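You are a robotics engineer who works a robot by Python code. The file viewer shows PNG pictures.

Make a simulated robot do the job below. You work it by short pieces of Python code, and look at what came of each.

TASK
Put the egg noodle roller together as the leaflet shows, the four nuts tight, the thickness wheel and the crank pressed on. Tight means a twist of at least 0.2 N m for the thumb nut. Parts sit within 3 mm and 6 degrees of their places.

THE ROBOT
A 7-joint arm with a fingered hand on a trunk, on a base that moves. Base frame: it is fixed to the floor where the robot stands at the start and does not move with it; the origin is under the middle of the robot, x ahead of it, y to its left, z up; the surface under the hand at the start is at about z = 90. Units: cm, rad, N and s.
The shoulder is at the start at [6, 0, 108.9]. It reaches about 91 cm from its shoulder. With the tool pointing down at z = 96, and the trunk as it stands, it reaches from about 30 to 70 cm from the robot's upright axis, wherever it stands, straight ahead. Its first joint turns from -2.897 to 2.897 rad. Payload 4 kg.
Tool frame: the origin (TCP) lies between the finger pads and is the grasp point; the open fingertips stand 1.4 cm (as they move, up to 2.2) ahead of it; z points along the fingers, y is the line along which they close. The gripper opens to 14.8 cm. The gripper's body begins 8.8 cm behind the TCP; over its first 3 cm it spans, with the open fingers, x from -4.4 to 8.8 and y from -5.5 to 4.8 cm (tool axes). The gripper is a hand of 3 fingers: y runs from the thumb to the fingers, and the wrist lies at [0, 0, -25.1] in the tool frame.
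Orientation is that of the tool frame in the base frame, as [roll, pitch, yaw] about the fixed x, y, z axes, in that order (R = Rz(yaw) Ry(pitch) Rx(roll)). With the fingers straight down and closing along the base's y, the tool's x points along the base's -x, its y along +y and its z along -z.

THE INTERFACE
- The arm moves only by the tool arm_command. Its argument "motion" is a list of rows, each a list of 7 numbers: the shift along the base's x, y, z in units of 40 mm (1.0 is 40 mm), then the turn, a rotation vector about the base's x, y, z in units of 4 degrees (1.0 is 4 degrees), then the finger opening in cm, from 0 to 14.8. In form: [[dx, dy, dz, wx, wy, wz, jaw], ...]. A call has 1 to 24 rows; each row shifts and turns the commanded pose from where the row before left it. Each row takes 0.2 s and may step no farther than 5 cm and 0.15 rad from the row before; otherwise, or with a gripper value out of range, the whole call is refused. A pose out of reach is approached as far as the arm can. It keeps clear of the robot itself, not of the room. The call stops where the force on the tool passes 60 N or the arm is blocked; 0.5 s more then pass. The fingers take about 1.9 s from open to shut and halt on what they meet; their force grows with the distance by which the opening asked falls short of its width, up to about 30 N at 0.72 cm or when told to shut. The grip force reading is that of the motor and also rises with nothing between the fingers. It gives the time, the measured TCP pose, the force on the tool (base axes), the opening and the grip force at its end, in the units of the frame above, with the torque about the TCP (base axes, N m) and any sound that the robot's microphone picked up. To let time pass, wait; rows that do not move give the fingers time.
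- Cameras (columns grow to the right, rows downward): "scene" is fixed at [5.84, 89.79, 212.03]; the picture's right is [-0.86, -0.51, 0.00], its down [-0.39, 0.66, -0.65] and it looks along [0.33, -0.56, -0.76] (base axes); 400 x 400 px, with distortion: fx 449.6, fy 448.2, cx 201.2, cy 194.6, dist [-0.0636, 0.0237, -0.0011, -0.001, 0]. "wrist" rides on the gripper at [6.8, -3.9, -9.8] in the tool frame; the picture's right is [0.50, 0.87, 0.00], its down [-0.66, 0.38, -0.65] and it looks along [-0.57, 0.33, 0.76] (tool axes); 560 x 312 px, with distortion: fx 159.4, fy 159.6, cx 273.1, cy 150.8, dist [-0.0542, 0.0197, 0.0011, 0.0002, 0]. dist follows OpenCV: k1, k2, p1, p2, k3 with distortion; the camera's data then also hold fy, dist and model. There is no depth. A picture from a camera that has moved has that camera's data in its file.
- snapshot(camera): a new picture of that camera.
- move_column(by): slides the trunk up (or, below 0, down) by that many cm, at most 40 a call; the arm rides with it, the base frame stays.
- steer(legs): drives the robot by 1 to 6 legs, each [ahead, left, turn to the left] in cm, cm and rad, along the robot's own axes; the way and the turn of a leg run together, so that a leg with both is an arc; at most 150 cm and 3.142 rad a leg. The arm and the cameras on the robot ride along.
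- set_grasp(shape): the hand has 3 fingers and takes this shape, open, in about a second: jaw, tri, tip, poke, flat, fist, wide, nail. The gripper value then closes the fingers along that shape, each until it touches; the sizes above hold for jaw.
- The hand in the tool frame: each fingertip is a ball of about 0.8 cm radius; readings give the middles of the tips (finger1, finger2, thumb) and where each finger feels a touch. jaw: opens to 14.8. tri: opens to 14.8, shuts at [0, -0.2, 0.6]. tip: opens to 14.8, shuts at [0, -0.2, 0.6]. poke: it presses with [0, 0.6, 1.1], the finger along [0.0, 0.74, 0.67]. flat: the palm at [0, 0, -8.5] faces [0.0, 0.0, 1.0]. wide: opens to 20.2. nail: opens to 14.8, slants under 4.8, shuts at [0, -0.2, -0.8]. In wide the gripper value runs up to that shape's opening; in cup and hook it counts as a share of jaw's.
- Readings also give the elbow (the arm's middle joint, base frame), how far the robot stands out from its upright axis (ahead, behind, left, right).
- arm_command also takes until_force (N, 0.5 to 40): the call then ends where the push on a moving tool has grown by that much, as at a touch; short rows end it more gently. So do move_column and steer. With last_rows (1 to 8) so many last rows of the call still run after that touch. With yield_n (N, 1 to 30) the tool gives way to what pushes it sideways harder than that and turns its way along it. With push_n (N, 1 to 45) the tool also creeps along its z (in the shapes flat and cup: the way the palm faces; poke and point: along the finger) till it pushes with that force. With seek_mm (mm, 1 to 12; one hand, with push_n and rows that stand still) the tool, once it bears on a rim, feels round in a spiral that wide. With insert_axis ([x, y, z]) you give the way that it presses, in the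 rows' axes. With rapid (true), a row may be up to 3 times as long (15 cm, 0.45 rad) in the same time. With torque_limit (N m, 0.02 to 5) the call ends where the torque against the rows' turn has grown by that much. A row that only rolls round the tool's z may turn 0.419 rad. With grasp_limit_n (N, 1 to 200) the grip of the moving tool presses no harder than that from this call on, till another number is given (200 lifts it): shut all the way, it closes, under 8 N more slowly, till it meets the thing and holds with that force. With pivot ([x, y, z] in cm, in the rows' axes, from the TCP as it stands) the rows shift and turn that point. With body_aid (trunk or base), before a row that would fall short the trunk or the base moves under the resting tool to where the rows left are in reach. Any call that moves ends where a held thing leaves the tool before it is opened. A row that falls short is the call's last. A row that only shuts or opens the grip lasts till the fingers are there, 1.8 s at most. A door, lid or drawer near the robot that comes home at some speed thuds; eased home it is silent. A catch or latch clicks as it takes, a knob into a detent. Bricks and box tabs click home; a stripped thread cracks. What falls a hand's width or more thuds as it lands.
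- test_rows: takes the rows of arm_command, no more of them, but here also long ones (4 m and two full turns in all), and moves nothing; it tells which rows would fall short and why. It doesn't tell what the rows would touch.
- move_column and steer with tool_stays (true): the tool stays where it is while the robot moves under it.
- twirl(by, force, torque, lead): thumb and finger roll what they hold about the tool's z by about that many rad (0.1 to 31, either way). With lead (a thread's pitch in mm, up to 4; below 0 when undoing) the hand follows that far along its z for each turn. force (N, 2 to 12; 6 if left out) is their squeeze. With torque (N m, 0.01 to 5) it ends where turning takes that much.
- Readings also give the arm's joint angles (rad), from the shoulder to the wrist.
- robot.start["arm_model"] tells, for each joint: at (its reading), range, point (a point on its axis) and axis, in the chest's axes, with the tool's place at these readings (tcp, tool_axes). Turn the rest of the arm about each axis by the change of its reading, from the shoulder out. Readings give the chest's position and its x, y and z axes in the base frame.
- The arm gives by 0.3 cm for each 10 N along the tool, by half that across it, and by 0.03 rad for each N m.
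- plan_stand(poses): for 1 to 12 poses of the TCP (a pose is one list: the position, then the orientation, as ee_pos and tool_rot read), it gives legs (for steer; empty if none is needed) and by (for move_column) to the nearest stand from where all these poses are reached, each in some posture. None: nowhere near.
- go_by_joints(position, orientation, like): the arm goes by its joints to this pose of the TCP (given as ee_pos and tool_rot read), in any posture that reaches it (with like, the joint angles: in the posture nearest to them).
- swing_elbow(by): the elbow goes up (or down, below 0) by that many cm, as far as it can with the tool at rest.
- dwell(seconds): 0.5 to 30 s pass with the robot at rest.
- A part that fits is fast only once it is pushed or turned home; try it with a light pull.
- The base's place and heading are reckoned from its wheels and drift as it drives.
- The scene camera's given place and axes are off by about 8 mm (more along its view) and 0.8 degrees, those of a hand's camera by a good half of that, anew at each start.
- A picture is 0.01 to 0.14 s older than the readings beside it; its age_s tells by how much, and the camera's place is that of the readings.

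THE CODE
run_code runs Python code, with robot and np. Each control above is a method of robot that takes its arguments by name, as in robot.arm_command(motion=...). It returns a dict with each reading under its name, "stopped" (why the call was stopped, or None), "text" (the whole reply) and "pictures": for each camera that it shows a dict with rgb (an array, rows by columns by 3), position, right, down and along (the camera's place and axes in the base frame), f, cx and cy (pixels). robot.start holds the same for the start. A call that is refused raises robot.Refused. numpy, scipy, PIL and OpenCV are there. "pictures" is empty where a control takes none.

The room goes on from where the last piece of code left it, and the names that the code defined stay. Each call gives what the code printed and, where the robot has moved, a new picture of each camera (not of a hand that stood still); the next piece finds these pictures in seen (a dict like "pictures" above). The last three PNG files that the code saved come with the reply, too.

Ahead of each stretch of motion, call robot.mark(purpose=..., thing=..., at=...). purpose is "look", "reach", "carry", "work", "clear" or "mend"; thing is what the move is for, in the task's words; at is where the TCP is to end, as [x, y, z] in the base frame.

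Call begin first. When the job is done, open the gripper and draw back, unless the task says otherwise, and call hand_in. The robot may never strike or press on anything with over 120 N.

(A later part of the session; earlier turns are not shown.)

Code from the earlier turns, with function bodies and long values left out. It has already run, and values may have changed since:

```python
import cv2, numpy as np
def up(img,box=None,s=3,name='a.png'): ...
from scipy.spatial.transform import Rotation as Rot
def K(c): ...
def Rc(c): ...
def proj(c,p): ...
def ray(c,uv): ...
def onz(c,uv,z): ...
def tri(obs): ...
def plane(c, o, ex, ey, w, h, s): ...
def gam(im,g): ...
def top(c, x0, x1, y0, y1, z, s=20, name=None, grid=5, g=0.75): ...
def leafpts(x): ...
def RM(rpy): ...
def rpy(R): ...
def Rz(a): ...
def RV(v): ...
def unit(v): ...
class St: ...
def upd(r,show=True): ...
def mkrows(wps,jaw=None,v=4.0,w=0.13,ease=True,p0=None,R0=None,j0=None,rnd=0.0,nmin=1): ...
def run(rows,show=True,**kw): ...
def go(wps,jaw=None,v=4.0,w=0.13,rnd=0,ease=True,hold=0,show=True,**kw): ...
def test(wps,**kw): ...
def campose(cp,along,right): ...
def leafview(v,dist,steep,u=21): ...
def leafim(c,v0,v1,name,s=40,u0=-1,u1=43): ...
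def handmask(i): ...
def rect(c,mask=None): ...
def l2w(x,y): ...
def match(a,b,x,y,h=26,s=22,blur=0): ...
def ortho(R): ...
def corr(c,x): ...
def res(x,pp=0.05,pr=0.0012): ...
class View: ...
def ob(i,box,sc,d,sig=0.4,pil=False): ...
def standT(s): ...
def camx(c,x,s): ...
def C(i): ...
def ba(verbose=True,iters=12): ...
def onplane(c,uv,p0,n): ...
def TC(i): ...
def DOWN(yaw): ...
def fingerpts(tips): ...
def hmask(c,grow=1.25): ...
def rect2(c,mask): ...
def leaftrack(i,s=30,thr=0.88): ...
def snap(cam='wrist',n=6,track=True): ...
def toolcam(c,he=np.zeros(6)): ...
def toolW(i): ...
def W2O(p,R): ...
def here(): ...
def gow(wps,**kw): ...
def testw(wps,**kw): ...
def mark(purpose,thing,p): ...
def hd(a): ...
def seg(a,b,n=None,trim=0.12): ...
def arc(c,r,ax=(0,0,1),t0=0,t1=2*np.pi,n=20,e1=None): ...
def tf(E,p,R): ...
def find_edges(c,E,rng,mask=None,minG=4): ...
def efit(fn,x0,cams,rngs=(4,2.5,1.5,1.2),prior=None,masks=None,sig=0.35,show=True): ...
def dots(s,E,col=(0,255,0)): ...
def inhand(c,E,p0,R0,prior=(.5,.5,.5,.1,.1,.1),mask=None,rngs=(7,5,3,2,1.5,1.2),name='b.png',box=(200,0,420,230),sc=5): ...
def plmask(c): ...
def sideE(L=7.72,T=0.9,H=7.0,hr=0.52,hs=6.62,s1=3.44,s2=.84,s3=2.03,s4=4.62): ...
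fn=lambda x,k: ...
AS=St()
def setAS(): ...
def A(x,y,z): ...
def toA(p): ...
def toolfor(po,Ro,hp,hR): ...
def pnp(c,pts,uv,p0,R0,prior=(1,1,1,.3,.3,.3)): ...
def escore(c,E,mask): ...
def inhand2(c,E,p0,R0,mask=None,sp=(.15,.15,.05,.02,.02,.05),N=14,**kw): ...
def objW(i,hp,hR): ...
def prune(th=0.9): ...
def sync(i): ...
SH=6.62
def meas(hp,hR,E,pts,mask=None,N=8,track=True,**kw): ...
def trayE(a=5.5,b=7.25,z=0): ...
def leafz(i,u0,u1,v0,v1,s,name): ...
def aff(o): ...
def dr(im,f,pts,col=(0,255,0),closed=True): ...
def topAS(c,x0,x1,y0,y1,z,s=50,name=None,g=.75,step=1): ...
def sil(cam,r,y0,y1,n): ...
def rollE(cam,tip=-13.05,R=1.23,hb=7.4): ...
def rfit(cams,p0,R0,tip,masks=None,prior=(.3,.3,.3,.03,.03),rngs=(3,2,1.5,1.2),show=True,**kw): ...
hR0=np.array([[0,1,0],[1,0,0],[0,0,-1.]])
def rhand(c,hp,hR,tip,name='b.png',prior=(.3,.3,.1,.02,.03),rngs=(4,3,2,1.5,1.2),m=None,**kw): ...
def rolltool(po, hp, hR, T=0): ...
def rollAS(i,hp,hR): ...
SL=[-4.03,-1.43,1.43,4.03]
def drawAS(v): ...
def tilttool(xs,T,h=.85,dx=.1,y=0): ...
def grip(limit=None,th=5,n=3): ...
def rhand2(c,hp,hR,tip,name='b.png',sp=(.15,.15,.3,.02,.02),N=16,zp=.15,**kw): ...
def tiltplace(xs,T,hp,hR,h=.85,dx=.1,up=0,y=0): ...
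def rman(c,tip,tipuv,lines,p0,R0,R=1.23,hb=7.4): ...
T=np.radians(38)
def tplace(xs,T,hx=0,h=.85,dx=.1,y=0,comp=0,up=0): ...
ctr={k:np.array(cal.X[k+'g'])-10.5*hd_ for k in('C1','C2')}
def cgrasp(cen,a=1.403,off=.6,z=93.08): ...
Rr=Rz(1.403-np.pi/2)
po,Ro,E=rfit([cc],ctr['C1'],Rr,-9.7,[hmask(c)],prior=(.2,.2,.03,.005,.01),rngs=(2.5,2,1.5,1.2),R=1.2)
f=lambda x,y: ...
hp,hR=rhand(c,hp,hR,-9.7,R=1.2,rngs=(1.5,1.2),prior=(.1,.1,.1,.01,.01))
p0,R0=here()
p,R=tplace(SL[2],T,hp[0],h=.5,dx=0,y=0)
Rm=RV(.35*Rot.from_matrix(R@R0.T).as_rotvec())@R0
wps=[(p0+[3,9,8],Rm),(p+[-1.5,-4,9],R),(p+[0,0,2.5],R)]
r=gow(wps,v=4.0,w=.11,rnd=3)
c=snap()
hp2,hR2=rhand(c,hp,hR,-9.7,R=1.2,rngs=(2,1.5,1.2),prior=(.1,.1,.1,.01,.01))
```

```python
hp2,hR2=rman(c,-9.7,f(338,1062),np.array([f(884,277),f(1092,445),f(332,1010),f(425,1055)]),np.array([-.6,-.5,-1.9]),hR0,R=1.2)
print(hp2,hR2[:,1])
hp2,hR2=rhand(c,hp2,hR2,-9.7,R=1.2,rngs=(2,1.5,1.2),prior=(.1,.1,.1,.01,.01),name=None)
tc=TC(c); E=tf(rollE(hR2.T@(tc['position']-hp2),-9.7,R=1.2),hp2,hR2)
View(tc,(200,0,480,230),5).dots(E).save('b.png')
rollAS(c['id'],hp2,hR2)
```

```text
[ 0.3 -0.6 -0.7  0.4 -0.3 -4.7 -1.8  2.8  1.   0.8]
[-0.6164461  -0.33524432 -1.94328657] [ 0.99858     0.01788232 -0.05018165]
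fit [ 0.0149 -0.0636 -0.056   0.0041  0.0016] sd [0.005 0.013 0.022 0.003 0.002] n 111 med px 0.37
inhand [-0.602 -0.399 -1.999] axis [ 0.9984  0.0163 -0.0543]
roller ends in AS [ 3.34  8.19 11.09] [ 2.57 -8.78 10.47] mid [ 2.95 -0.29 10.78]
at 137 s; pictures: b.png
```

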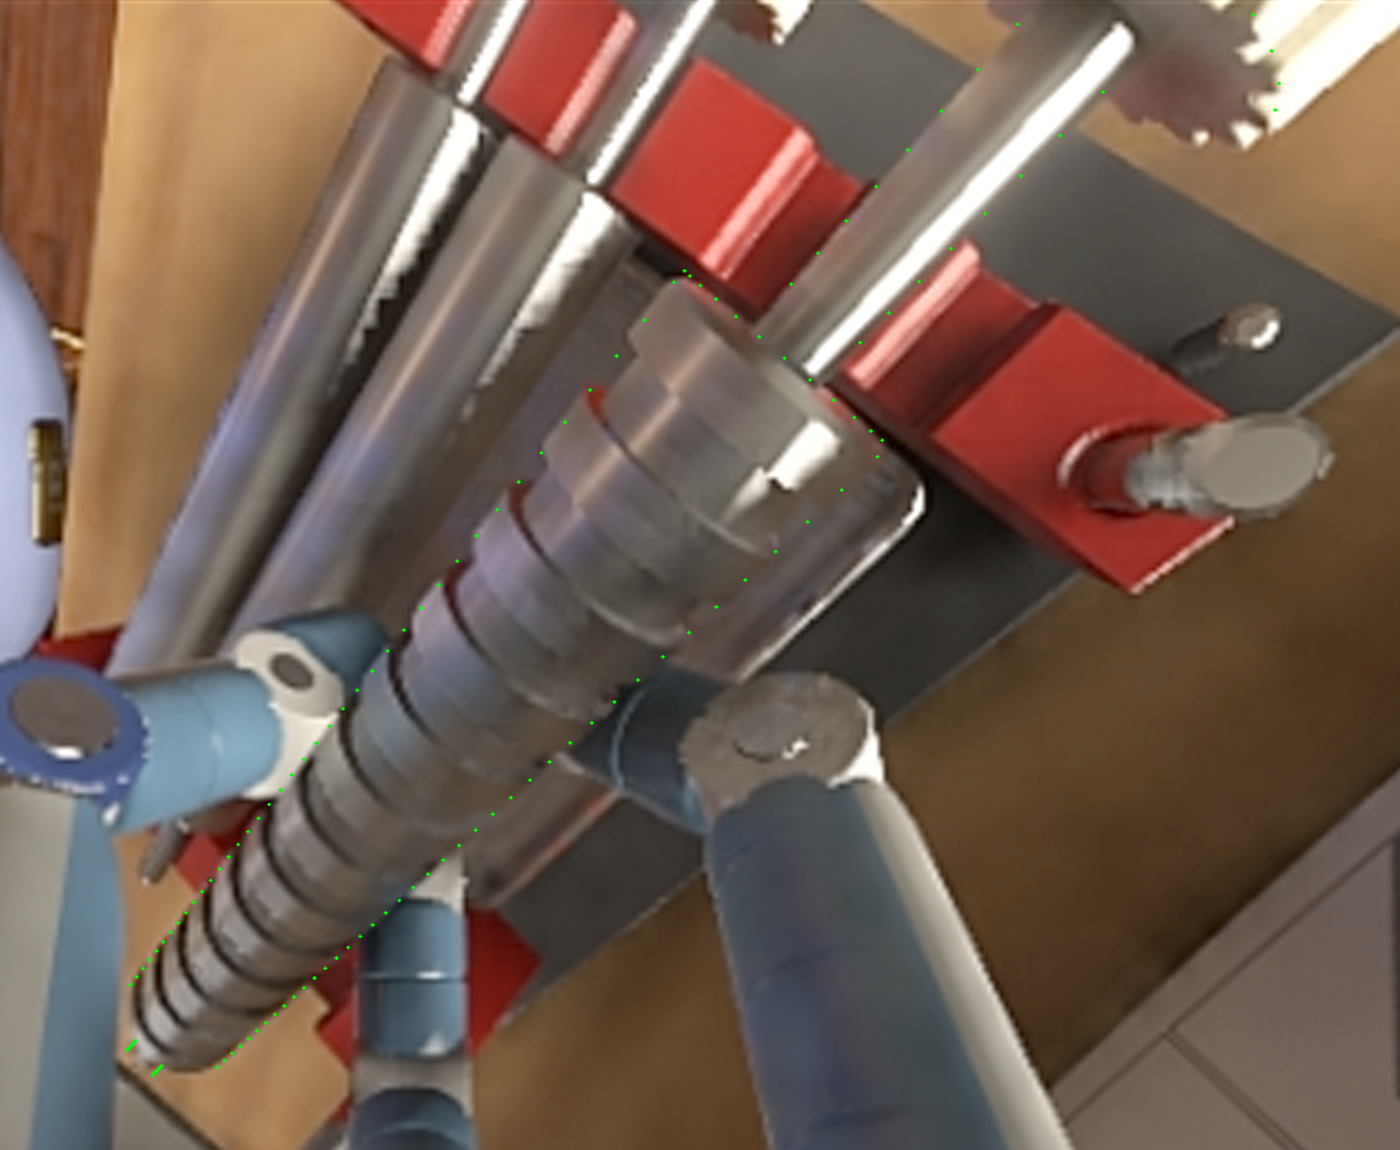

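```python
hp,hR=hp2,hR2
sync(58)
p,R=tplace(SL[2],T,hp[0],h=.5,dx=0,y=-.04)
r=gow([(p,R)],v=1.2,w=.05,until_force=5)
c=snap(); print(c['tips'])
hp2,hR2=rhand(c,hp,hR,-9.7,R=1.2,rngs=(2,1.5,1.2),prior=(.1,.1,.1,.01,.01))
rollAS(c['id'],hp2,hR2); print(toA(toolW(c['id'])[0]),toA(p))
drawAS(View(C(c['id']),(160,0,460,260),4)).save('a.png')
```

```text
t 138.9 pos [53.43, 5.12, 98.15] rot [-2.48, -0.004, 1.075] F [0.5, 0.4, -3.1] T [0.05, 0.02, 0.0] w 1.12 g 12.4 stop None
   | touch: [[2.46, 0.88, -1.82], [-2.35, 0.76, -1.45], [0.0, -1.14, -0.87]]
   | joints allow a turn about the tool's z of: [2.967, -4.189]
pic 59 wrist
[[0.63, 0.33, 0.21], [-0.63, 0.58, 0.29], [-0.05, -0.93, 0.43]]
fit [-0.0064 -0.0526 -0.0856 -0.0017 -0.0043] sd [0.006 0.014 0.024 0.003 0.002] n 111 med px 0.48
inhand [-0.608 -0.451 -2.085] axis [ 0.9984  0.0206 -0.0526]
roller ends in AS [3.88 8.53 8.71] [ 3.05 -8.44  8.18] mid [3.46 0.04 8.45]
[2.5393984  0.65683255 6.52521709] [2.36676463 0.56150501 6.57953019]
at 139 s; pictures: scene, wrist, b.png, a.png
```

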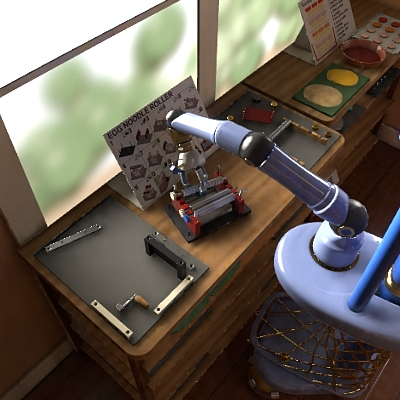

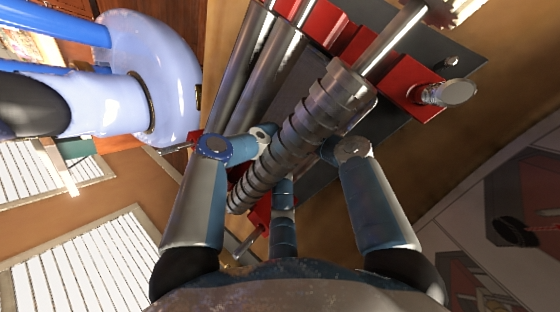

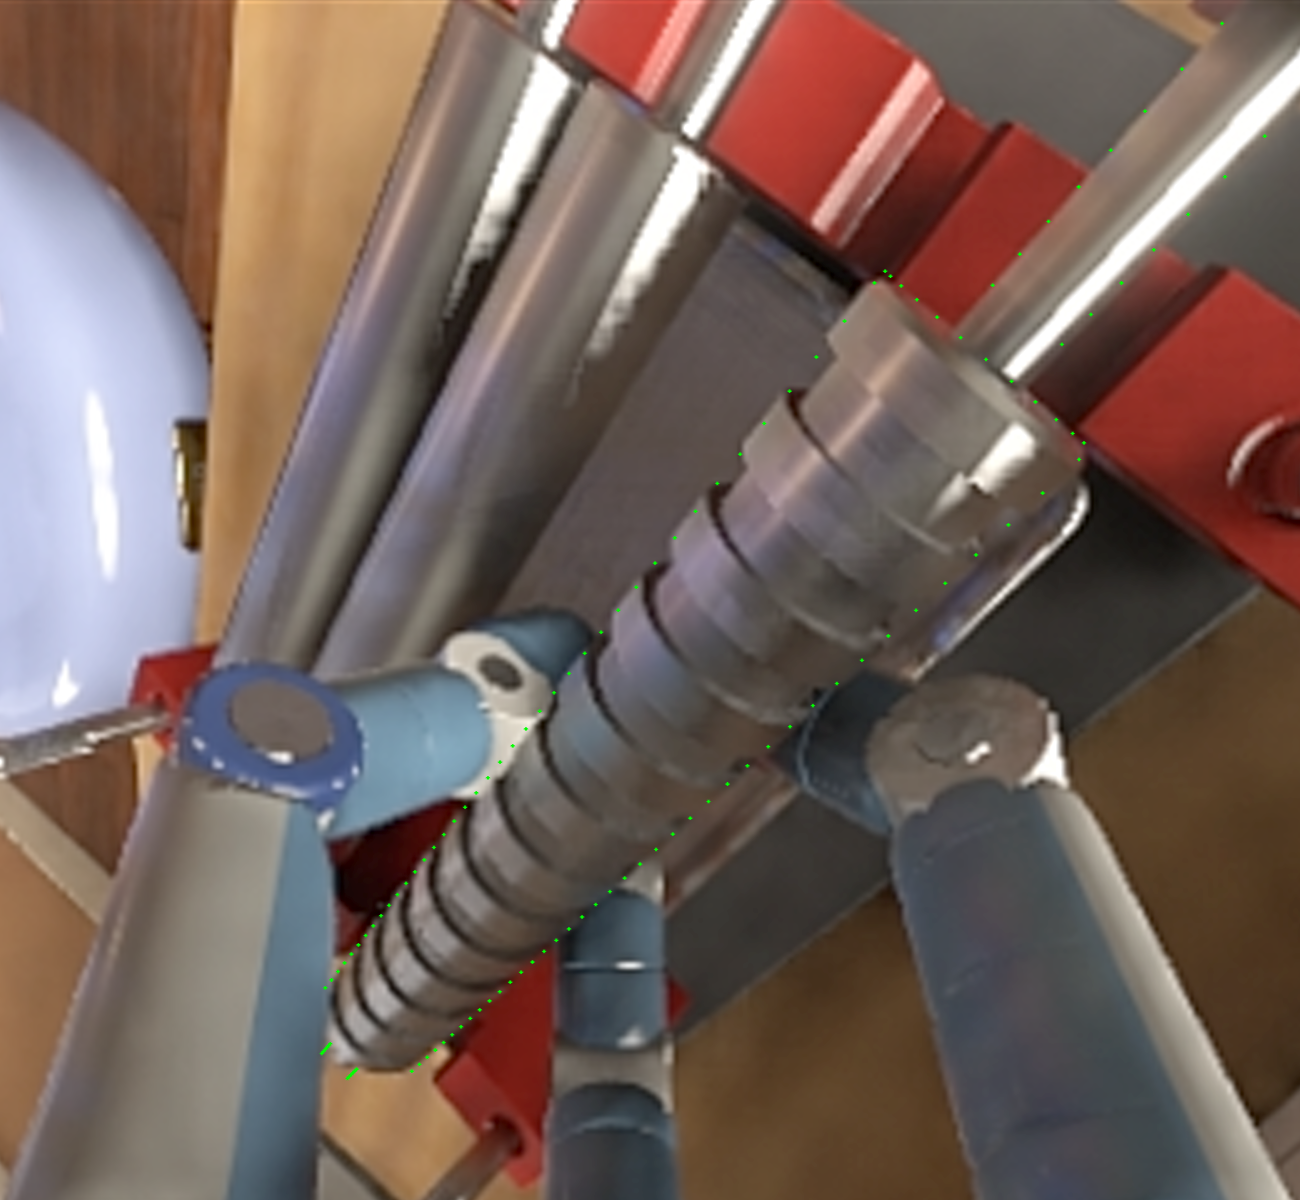

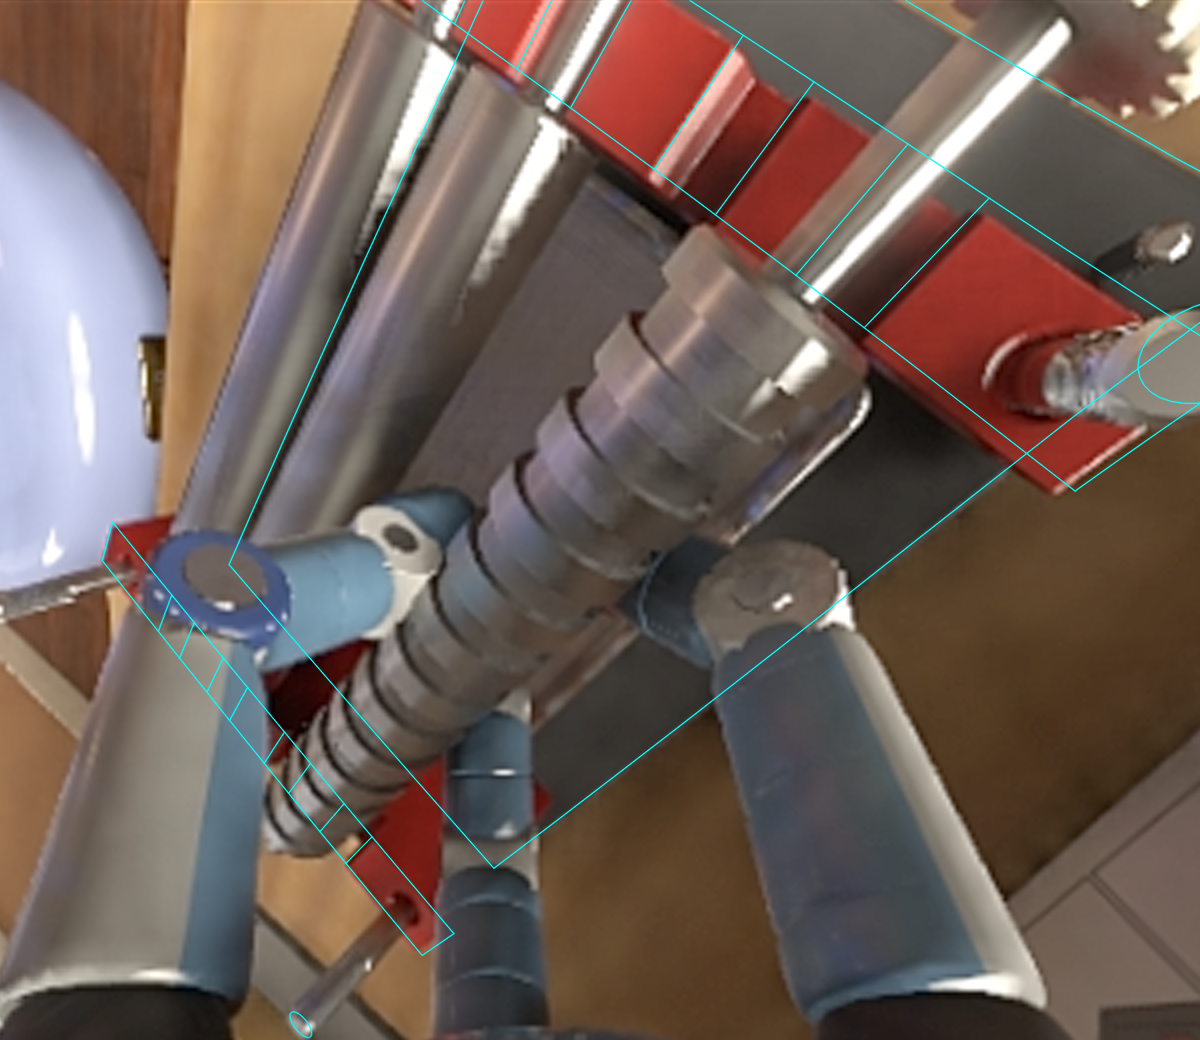

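```python
cc=C(59)
for xy in[(650,186),(1055,490),(420,10),(878,340)]:
    print(toA(onz(cc,[[160+xy[0]/4,xy[1]/4]],A(0,0,SH)[2])).round(2))
print(toA(cc['position']))
po,Ro=objW(59,hp2,hR2); print(toA(po+7.4*Ro[:,1]))
topAS(cc,-8,9,4,12,SH,s=70,name='a.png');
```

```text
[0.95 7.43 6.62]
[7.71 7.51 6.62]
[-4.19  7.51  6.62]
[4.86 7.61 6.62]
[ 5.21176249  7.19918973 17.1815278 ]
[3.82459472 7.43158056 8.67818777]
at 139 s; pictures: a.png
```

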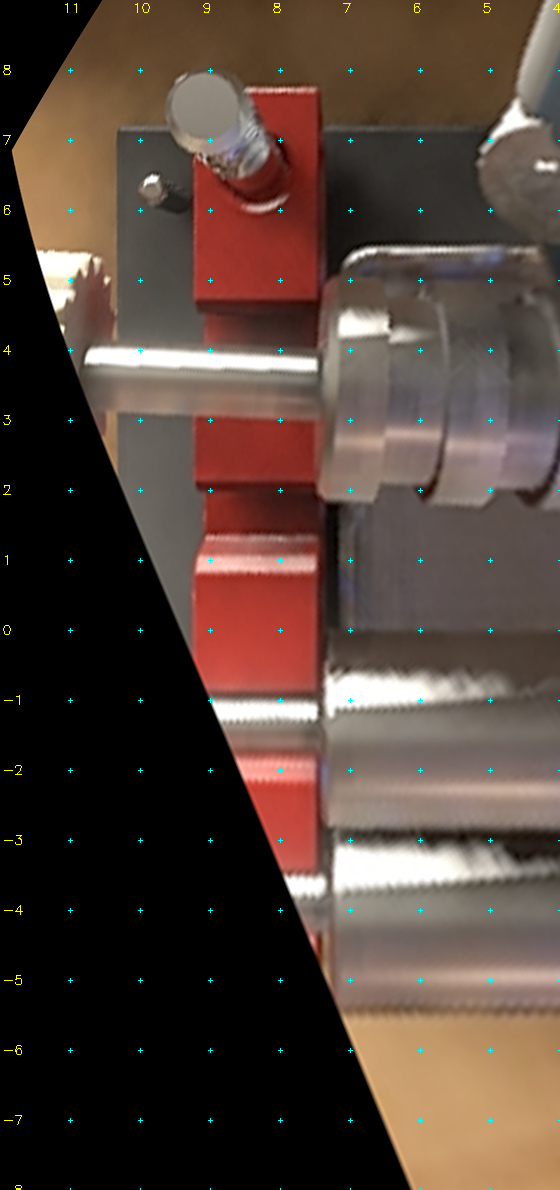

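```python
p0,R0=here()
p=p0+AS.R@np.array([-.1,-.22,0])
rows=mkrows([W2O(p,R0)],v=.15,ease=False)
rows+=[[0]*6+[j] for j in (1.5,1.8,2.1,2.4,2.7,2.9,3.1,3.3,3.5,3.7,3.9,4.1,4.4,4.7,4.7)]
r=run(rows)
c=snap(); print(c['tips'])
drawAS(View(C(c['id']),(160,0,460,260),4)).save('a.png')
s=snap('scene'); View(C(s['id']),(160,160,260,250),10).save('b.png')
```

```text
t 143.4 pos [53.25, 5.06, 98.26] rot [-2.477, 0.004, 1.074] F [-1.0, -1.2, 1.0] T [0.0, 0.0, 0.0] w 4.66 g 0.1 stop None
   | mean force: [0.29, 0.11, -0.91]
   | joints allow a turn about the tool's z of: [2.967, -4.189]
pic 60 wrist
[[2.72, 1.65, 0.66], [-2.72, 1.58, 0.6], [0.07, -3.19, 0.61]]
pic 61 scene
at 143 s; pictures: scene, wrist, a.png, b.png
```

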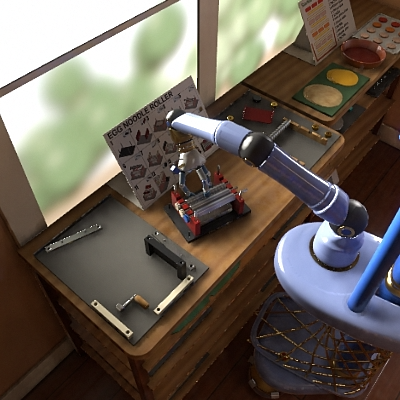

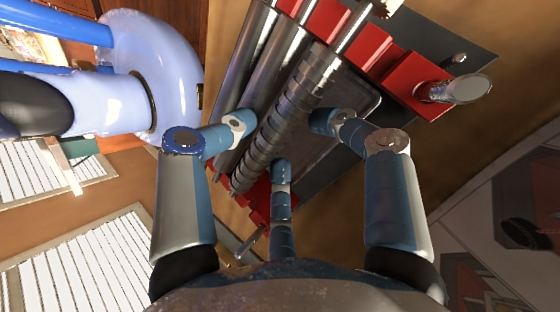

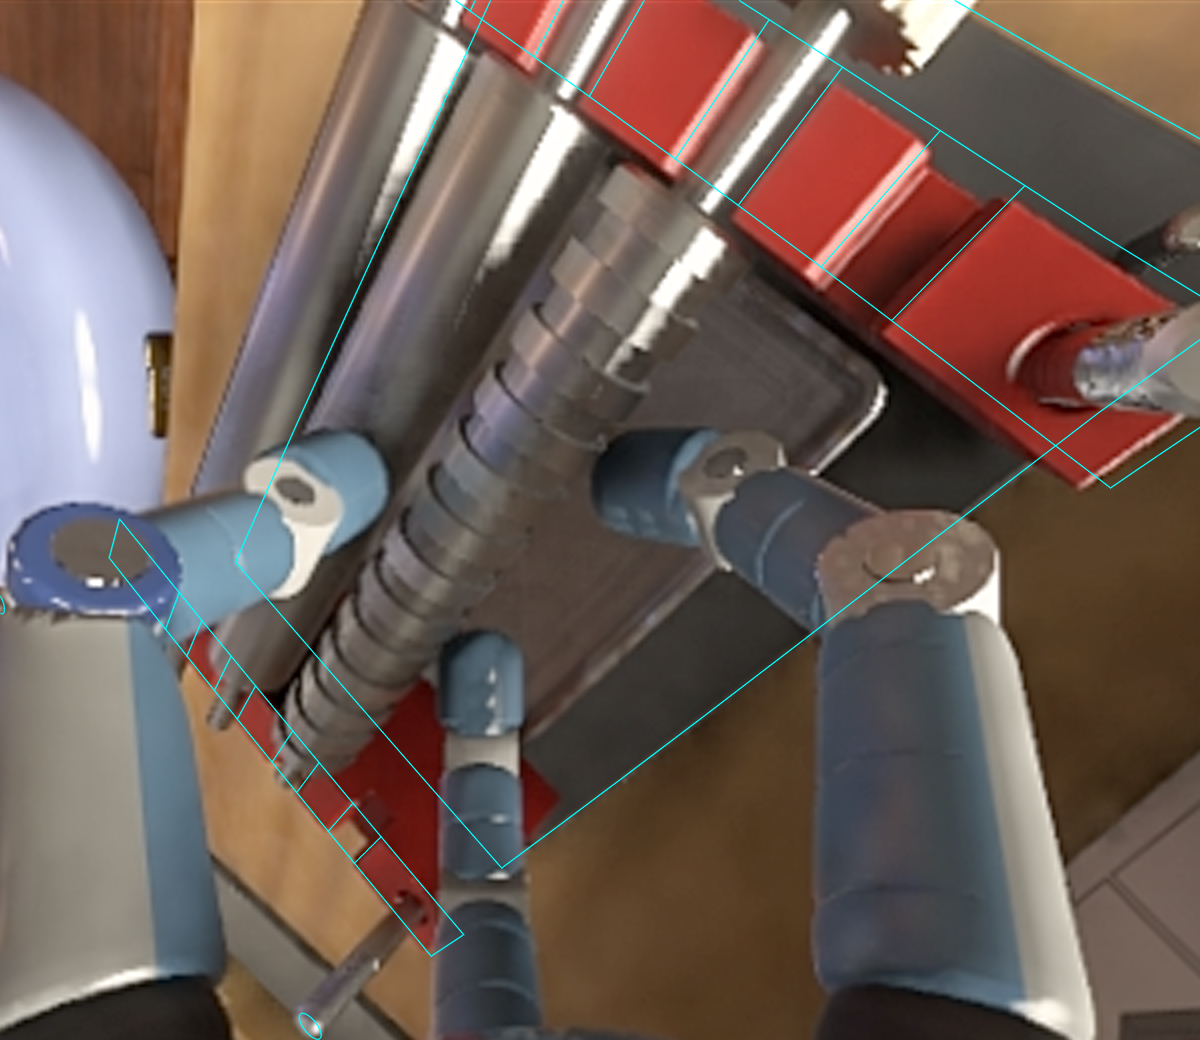

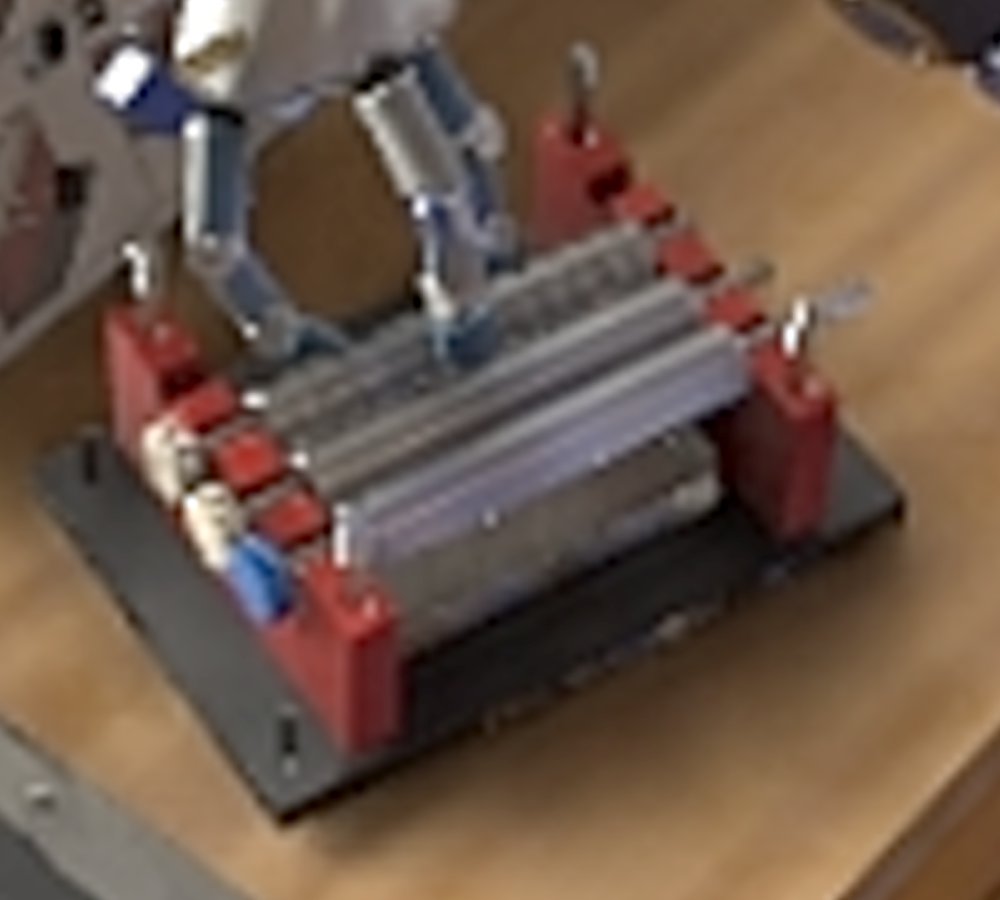

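```python
p0,R0=here()
pg,Rg=cgrasp(ctr['C2']+np.array([-.05,0,0]))
w1=p0-4*R0[:,2]
Rm=RV(.35*Rot.from_matrix(Rg@R0.T).as_rotvec())@R0
w2=w1+np.array([-1,-2,7.])
mark('clear','grooved cutter',w2)
rows=mkrows([W2O(w1,R0)+(4.7,),W2O(w2,Rm)+(4.6,),W2O(pg+[1,8,13],Rg)+(4.4,),W2O(pg+[0,0,5.5],Rg)+(4.4,)],v=4.2,rnd=1.8)
print(len(rows))
r=run(rows[:3],show=False) if False else None
mark('reach','second grooved cutter',pg)
r=run(rows)
c=snap(); cc=C(c['id'])
po,Ro,E=rfit([cc],ctr['C2'],Rr,-9.7,[hmask(c)],prior=(.2,.2,.03,.005,.01),rngs=(2.5,2,1.5,1.2),R=1.2)
print(po,Ro[:,1])
View(cc,(140,0,460,260),4).dots(E).save('a.png')
s=snap('scene'); View(C(s['id']),(160,160,260,250),10).save('b.png')
```

```text
16
t 147.0 pos [46.17, -40.18, 98.5] rot [3.139, -0.003, 1.404] F [-0.2, -0.3, -0.2] T [0.04, 0.01, -0.03] w 4.32 g 0.0 stop None
   | joints allow a turn about the tool's z of: [4.189, -2.443]
pic 62 wrist
fit [ 0.0606  0.0876 -0.0268 -0.0056  0.002 ] sd [0.01  0.007 0.027 0.004 0.001] n 89 med px 0.43
[ 45.16532046 -40.51631628  93.32689706] [ 0.16498766  0.9862795  -0.00564184]
pic 63 scene
at 147 s; pictures: scene, wrist, a.png, b.png
```

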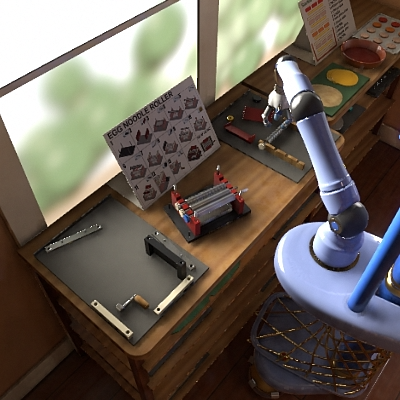

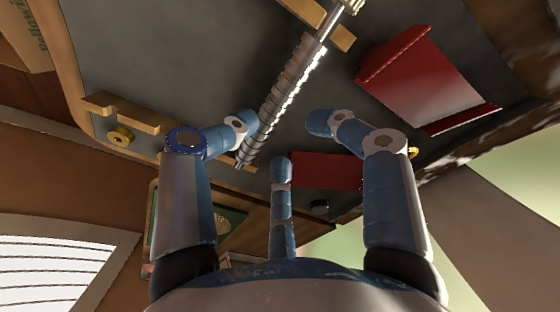

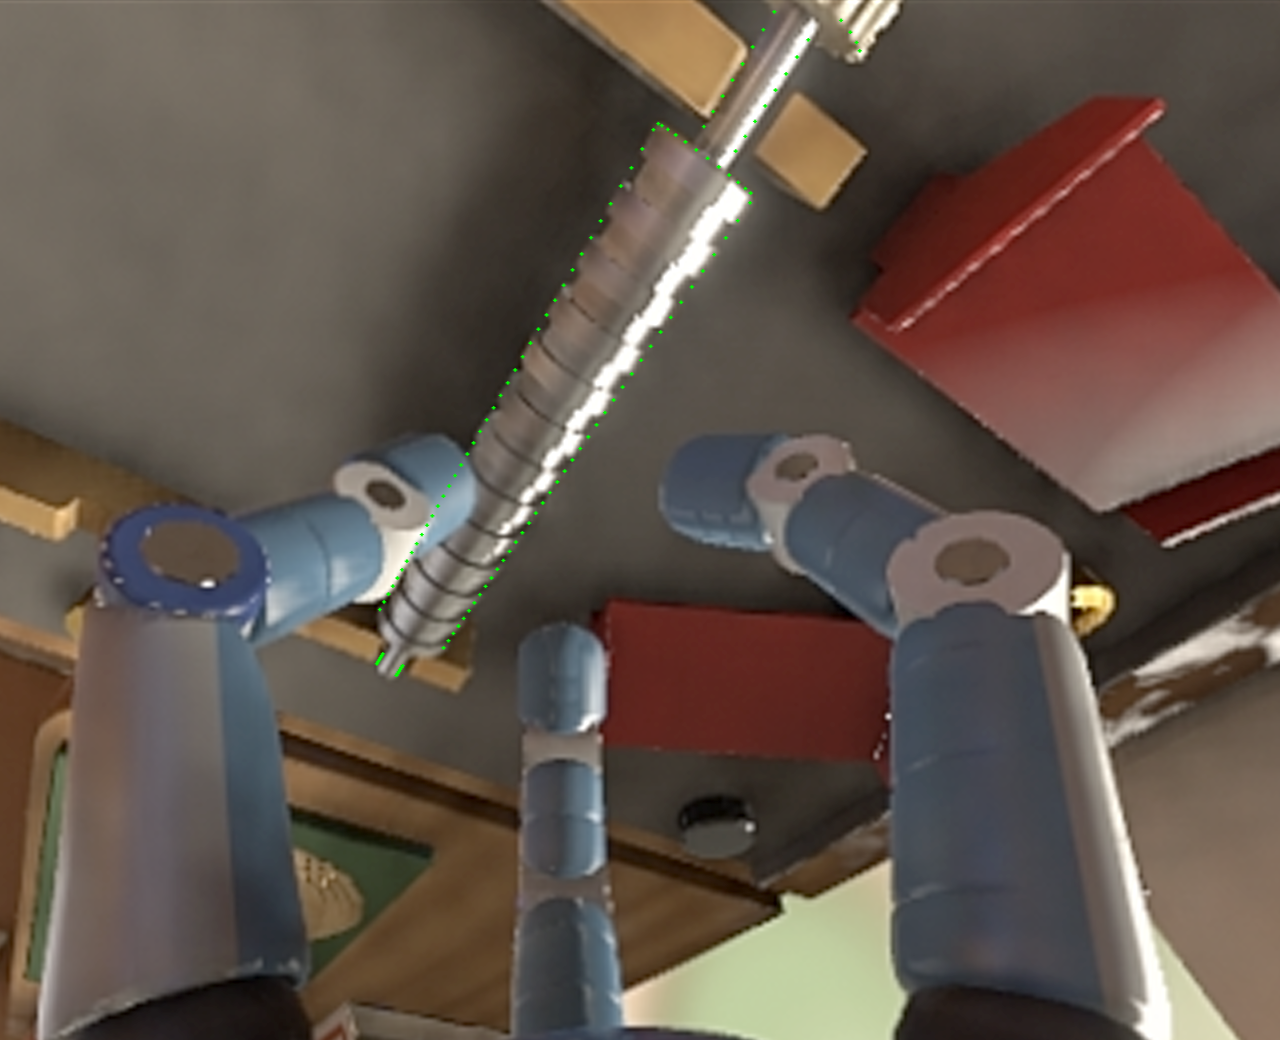

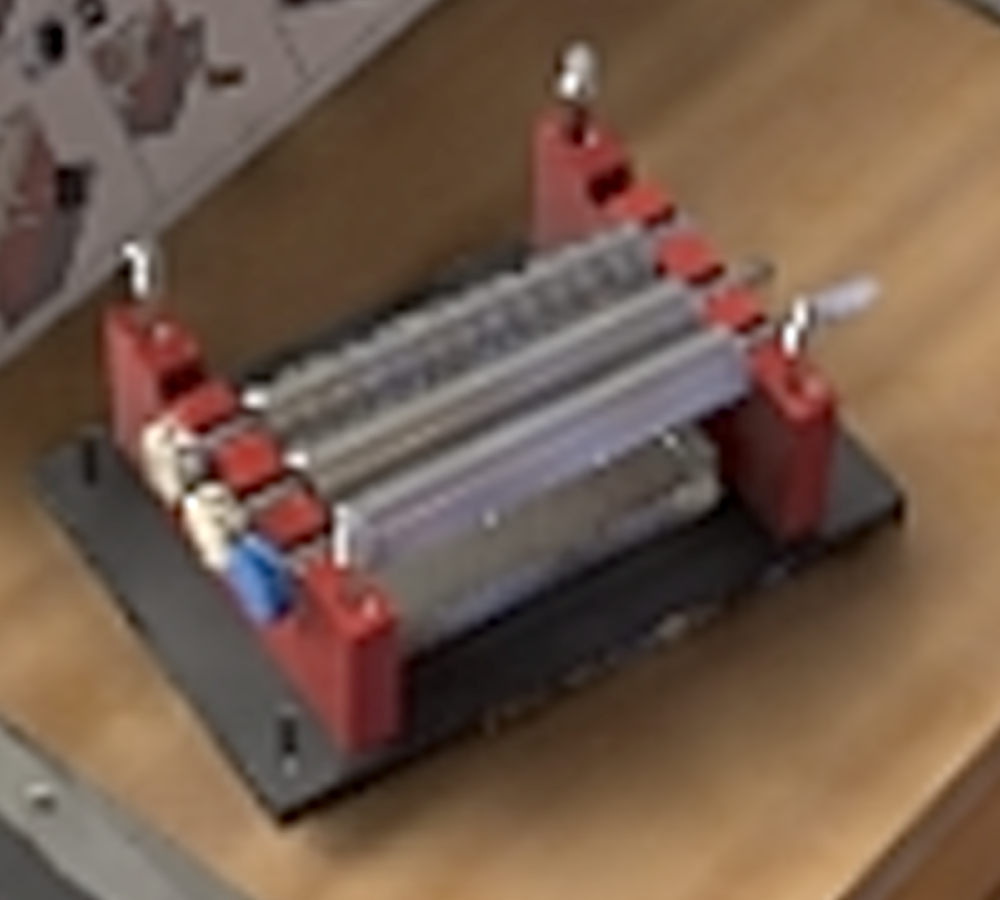

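```python
sync(62)
pg,Rg=cgrasp(po,off=.5)
r=gow([(pg,Rg,4.4)],v=2.0,until_force=8)
if not r['stopped']:
    r=run([[0]*6+[3.0],[0]*6+[0],[0]*6+[0]],grasp_limit_n=12); print(r['fingertips'])
    if r['gripper_force']<8: r=grip(12,8)
    c0=snap()
    if r['gripper_force']>8 and r['gripper_width']>1.0:
        p0,R0=here()
        mark('carry','second grooved cutter',A(SL[3],0,12))
        r=gow([(p0+[0,0,5],R0,0)],v=2.0,hold=2); print(r['fingertips'])
c=snap()
View(TC(c),(160,0,420,240),5).save('a.png')
```

```text
t 149.7 pos [45.95, -40.04, 93.2] rot [-3.136, 0.001, 1.395] F [0.2, 0.4, -0.5] T [-0.01, 0.01, 0.01] w 4.32 g 0.0 stop None
   | joints allow a turn about the tool's z of: [4.189, -2.793]
t 151.8 pos [45.98, -40.02, 93.2] rot [-3.138, 0.003, 1.395] F [-0.1, 0.4, -0.1] T [-0.01, -0.02, -0.02] w 2.79 g 12.3 stop None
   | mean force: [-0.12, -0.01, -0.25]
   | touch: [[0.87, 0.42, -0.04], [-0.79, 0.45, 0.0], [0.01, -1.8, 0.16]]
   | joints allow a turn about the tool's z of: [4.189, -2.793]
[[0.83, 0.96, 0.04], [-0.89, 1.06, 0.19], [0.0, -2.16, 0.59]]
pic 64 wrist
t 154.0 pos [46.1, -40.04, 98.11] rot [-3.138, 0.001, 1.395] F [0.0, 0.5, -2.9] T [-0.02, -0.03, 0.03] w 2.78 g 11.6 stop None
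   | mean force: [-0.09, 0.05, -3.05]
   | touch: [[0.91, 0.43, -0.01], [-0.89, 0.37, 0.0], [0.0, -1.82, 0.17]]
   | joints allow a turn about the tool's z of: [4.189, -2.443]
[[0.83, 0.96, 0.04], [-0.89, 1.06, 0.19], [0.0, -2.16, 0.59]]
pic 65 wrist
at 154 s; pictures: scene, wrist, a.png
```

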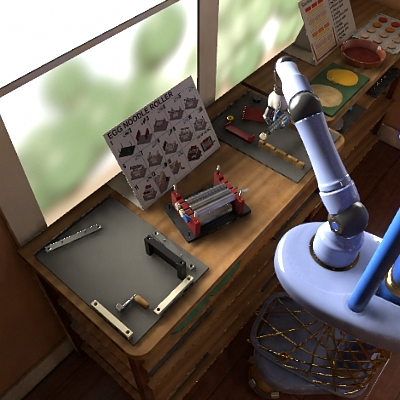

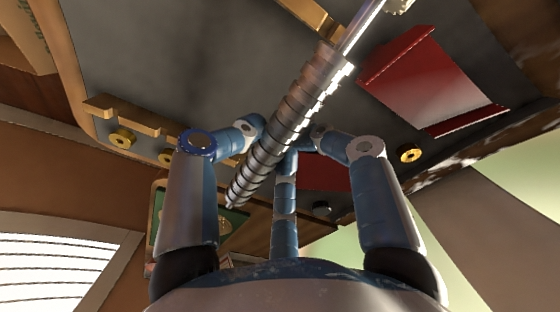

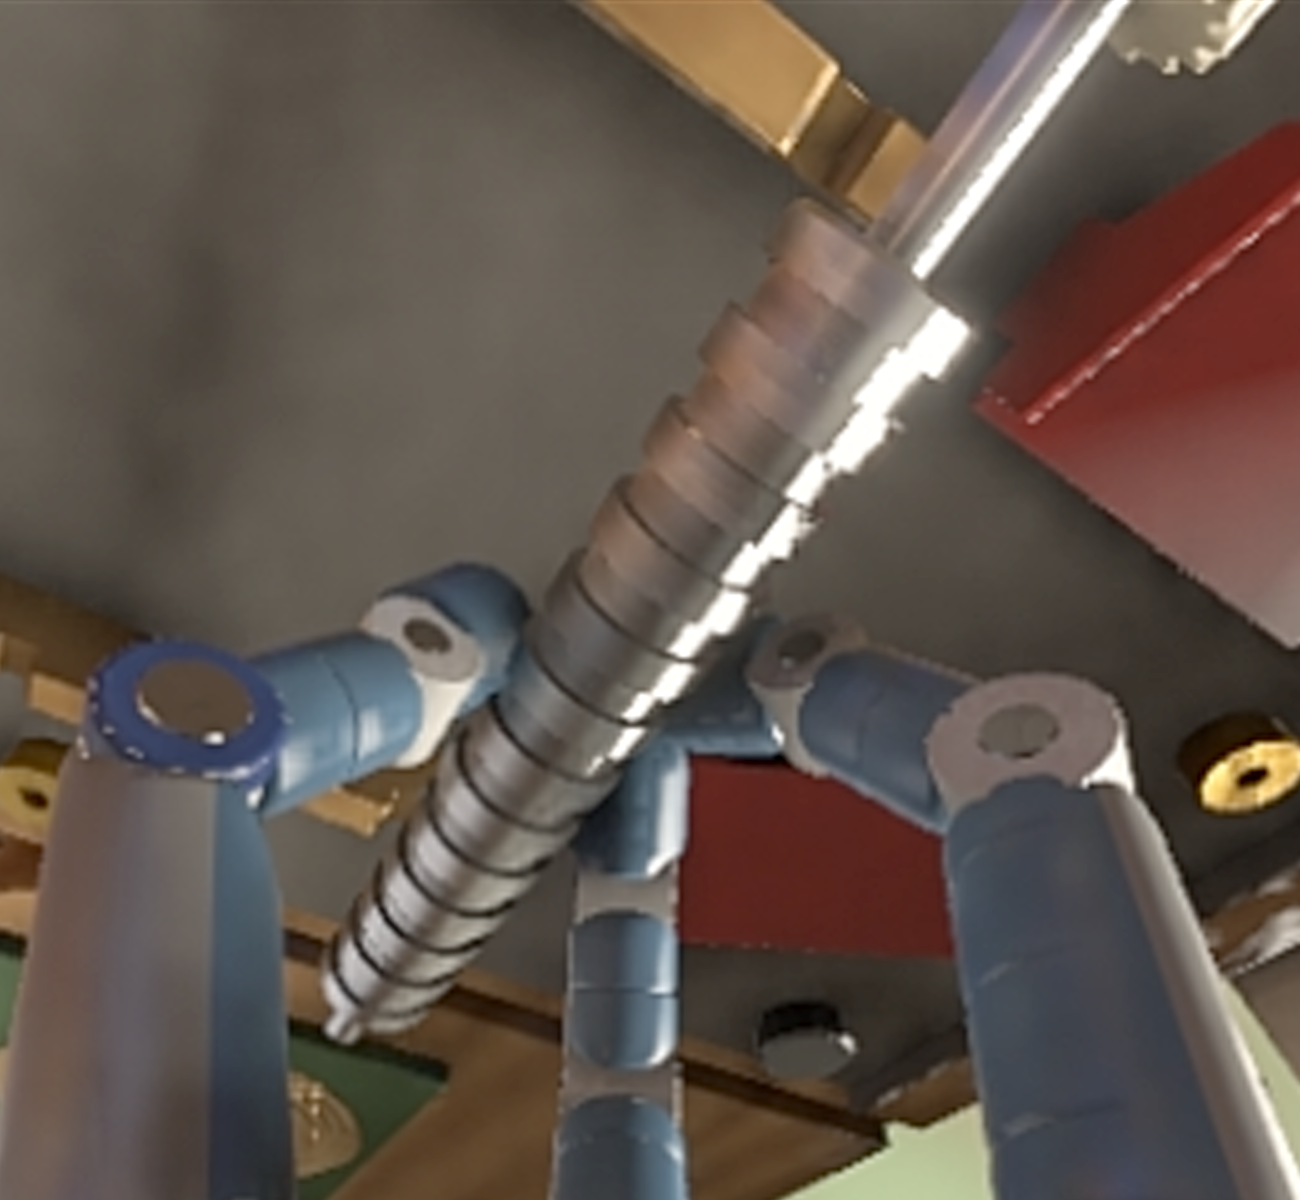

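```python
sync(65)
p0,R0=here()
T4=np.radians(30)
p,R=tplace(SL[3],T4,-.45,h=.9,dx=-.15,y=0)
Rm=RV(.35*Rot.from_matrix(R@R0.T).as_rotvec())@R0
ph=p+AS.R@np.array([-.4,0,3.0])
wps=[(p0+[1,9,8],Rm),(p+[-2.5,-4,9],R),(ph,R)]
testw(wps)
mark('carry','second grooved cutter',p)
r=gow(wps,v=4.0,w=.11,rnd=3)
c=snap(); print(c['tips'])
View(TC(c),(200,0,480,230),5).save('b.png')
topAS(C(c['id']),-8,9,4,12,SH,s=70,name='a.png');
```

```text
every row is in reach
fingertips at the last pose, as now bent (base frame): [[56.0, 4.5, 101.2], [55.1, 2.9, 101.1], [52.9, 5.1, 102.3]]
t 157.6 pos [54.84, 3.84, 101.83] rot [-2.618, 0.002, 1.074] F [-0.3, 0.6, -2.7] T [-0.03, -0.03, -0.01] w 2.71 g 12.1 stop None
   | touch: [[0.94, 0.38, -0.01], [-0.78, 0.45, -0.01], [-0.01, -1.8, 0.02]]
   | joints allow a turn about the tool's z of: [2.967, -3.491]
pic 66 wrist
[[0.83, 0.96, 0.04], [-0.84, 0.95, 0.09], [0.03, -2.14, 0.58]]
at 158 s; pictures: scene, wrist, b.png, a.png
```

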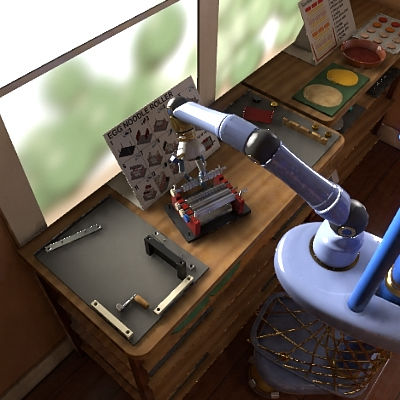

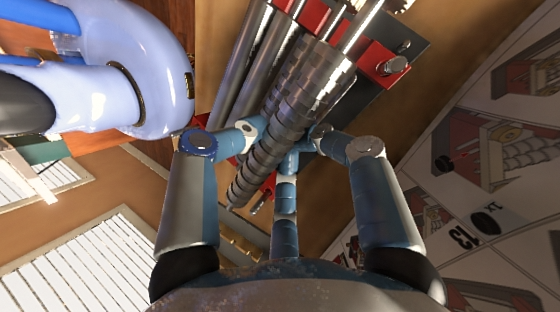

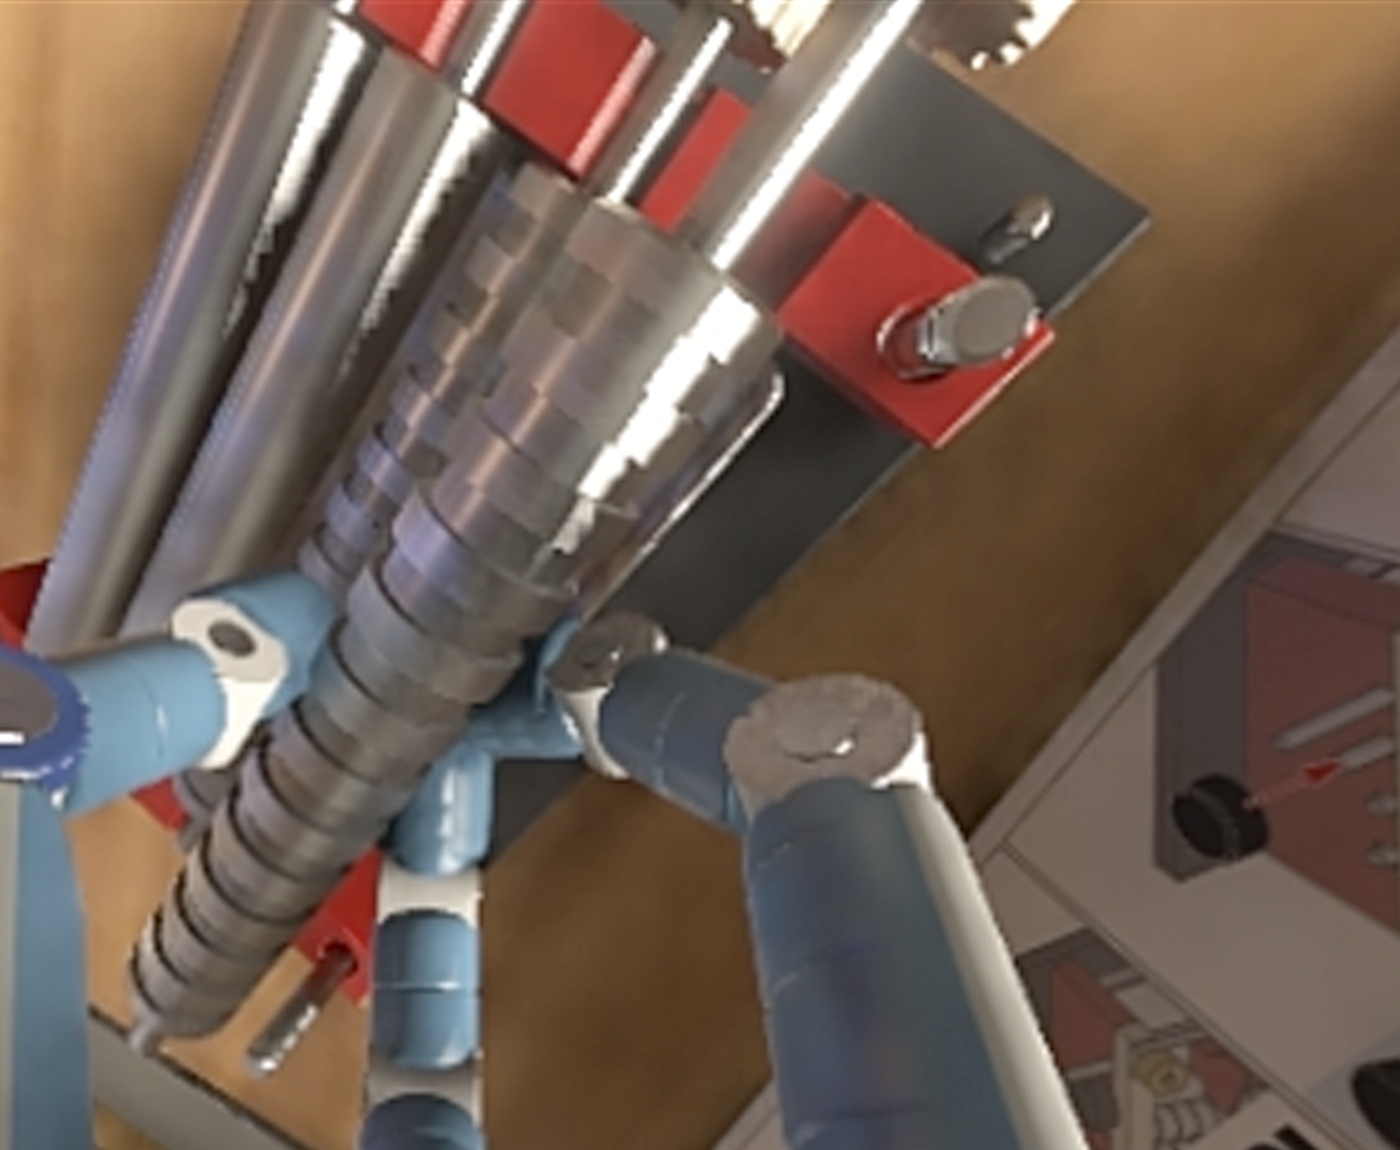

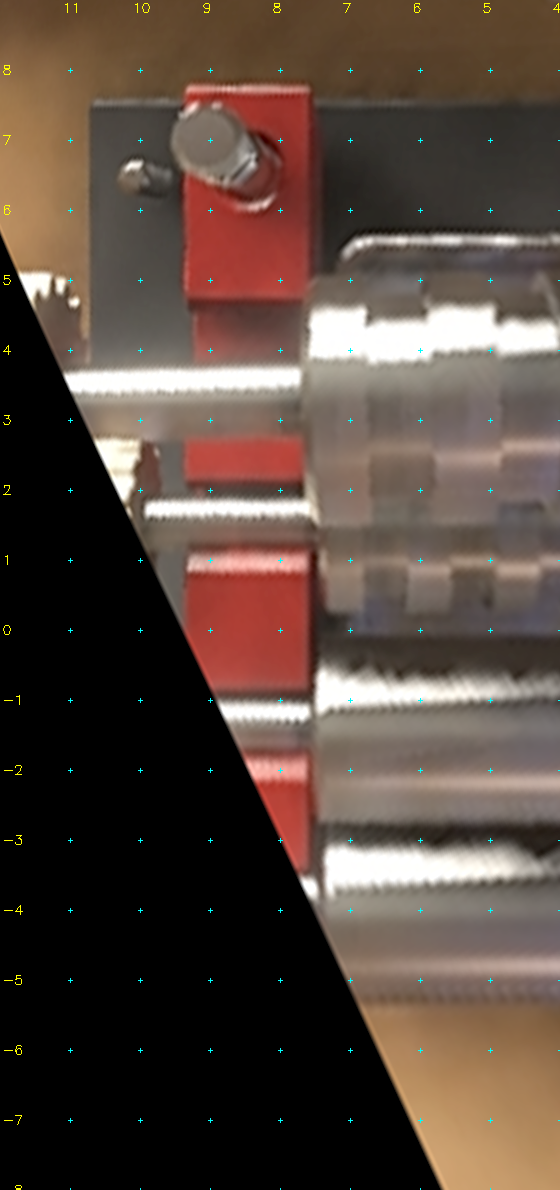

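```python
f2=lambda x,y:np.array([200+x/5,y/5])
hp,hR=rman(c,-9.7,f2(138,1045),np.array([f2(603,198),f2(780,328),f2(128,975),f2(225,1020)]),np.array([-.45,-.7,-.55]),hR0,R=1.2)
hp,hR=rhand(c,hp,hR,-9.7,R=1.2,rngs=(1.5,1.2),prior=(.1,.1,.1,.01,.01),name=None)
rollAS(66,hp,hR)
sync(66)
p,R=tplace(SL[3],T4,hp[0],h=.85,dx=-.1,y=-.14)
print(toA(p+R@hp))
r=gow([(p,R)],v=1.3,w=.05,until_force=5)
c=snap(); print(c['tips'])
hp2,hR2=rhand(c,hp,hR,-9.7,R=1.2,rngs=(2,1.5,1.2),prior=(.1,.1,.1,.01,.01))
po,Ro=rollAS(c['id'],hp2,hR2); print(toA(toolW(c['id'])[0]),toA(p),toA(po+7.4*Ro[:,1]))
topAS(C(c['id']),-8,9,4,12,SH,s=70,name='a.png');
```

```text
[-0.2  0.   0.  -0.  -0.4 -2.7 -0.5  1.7  0.4  0.3]
fit [-0.0091 -0.0055 -0.0239  0.0069  0.007 ] sd [0.007 0.014 0.034 0.004 0.002] n 110 med px 0.49
inhand [-0.425 -0.664 -0.565] axis [ 0.9983 -0.0056  0.0581]
roller ends in AS [ 3.86  8.49 10.46] [ 4.43 -8.48 11.29] mid [ 4.14  0.   10.87]
[ 4.56137494 -0.14        7.88066135]
t 159.3 pos [55.23, 3.63, 98.85] rot [-2.616, 0.002, 1.073] F [2.0, -1.1, 1.7] T [0.03, 0.07, -0.01] w 2.71 g 11.7 stop None
   | touch: [[0.89, 0.52, 0.04], [-0.89, 0.5, -0.03], [0.05, -1.88, 0.52]]
   | joints allow a turn about the tool's z of: [2.967, -3.491]
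pic 67 wrist
[[0.83, 0.96, 0.04], [-0.84, 0.95, 0.09], [0.03, -2.1, 0.51]]
fit [ 0.0015 -0.0355 -0.1576 -0.0035 -0.0008] sd [0.006 0.012 0.031 0.004 0.002] n 106 med px 0.41
inhand [-0.424 -0.699 -0.723] axis [ 0.9981 -0.0048  0.0616]
roller ends in AS [4.35 8.24 7.71] [ 4.93 -8.72  8.61] mid [ 4.64 -0.24  8.16]
[4.88527597 0.17928719 7.18231239] [4.85353829 0.285143   7.05961524] [4.3883798  7.14324659 7.7647765 ]
at 159 s; pictures: scene, wrist, b.png, a.png
```

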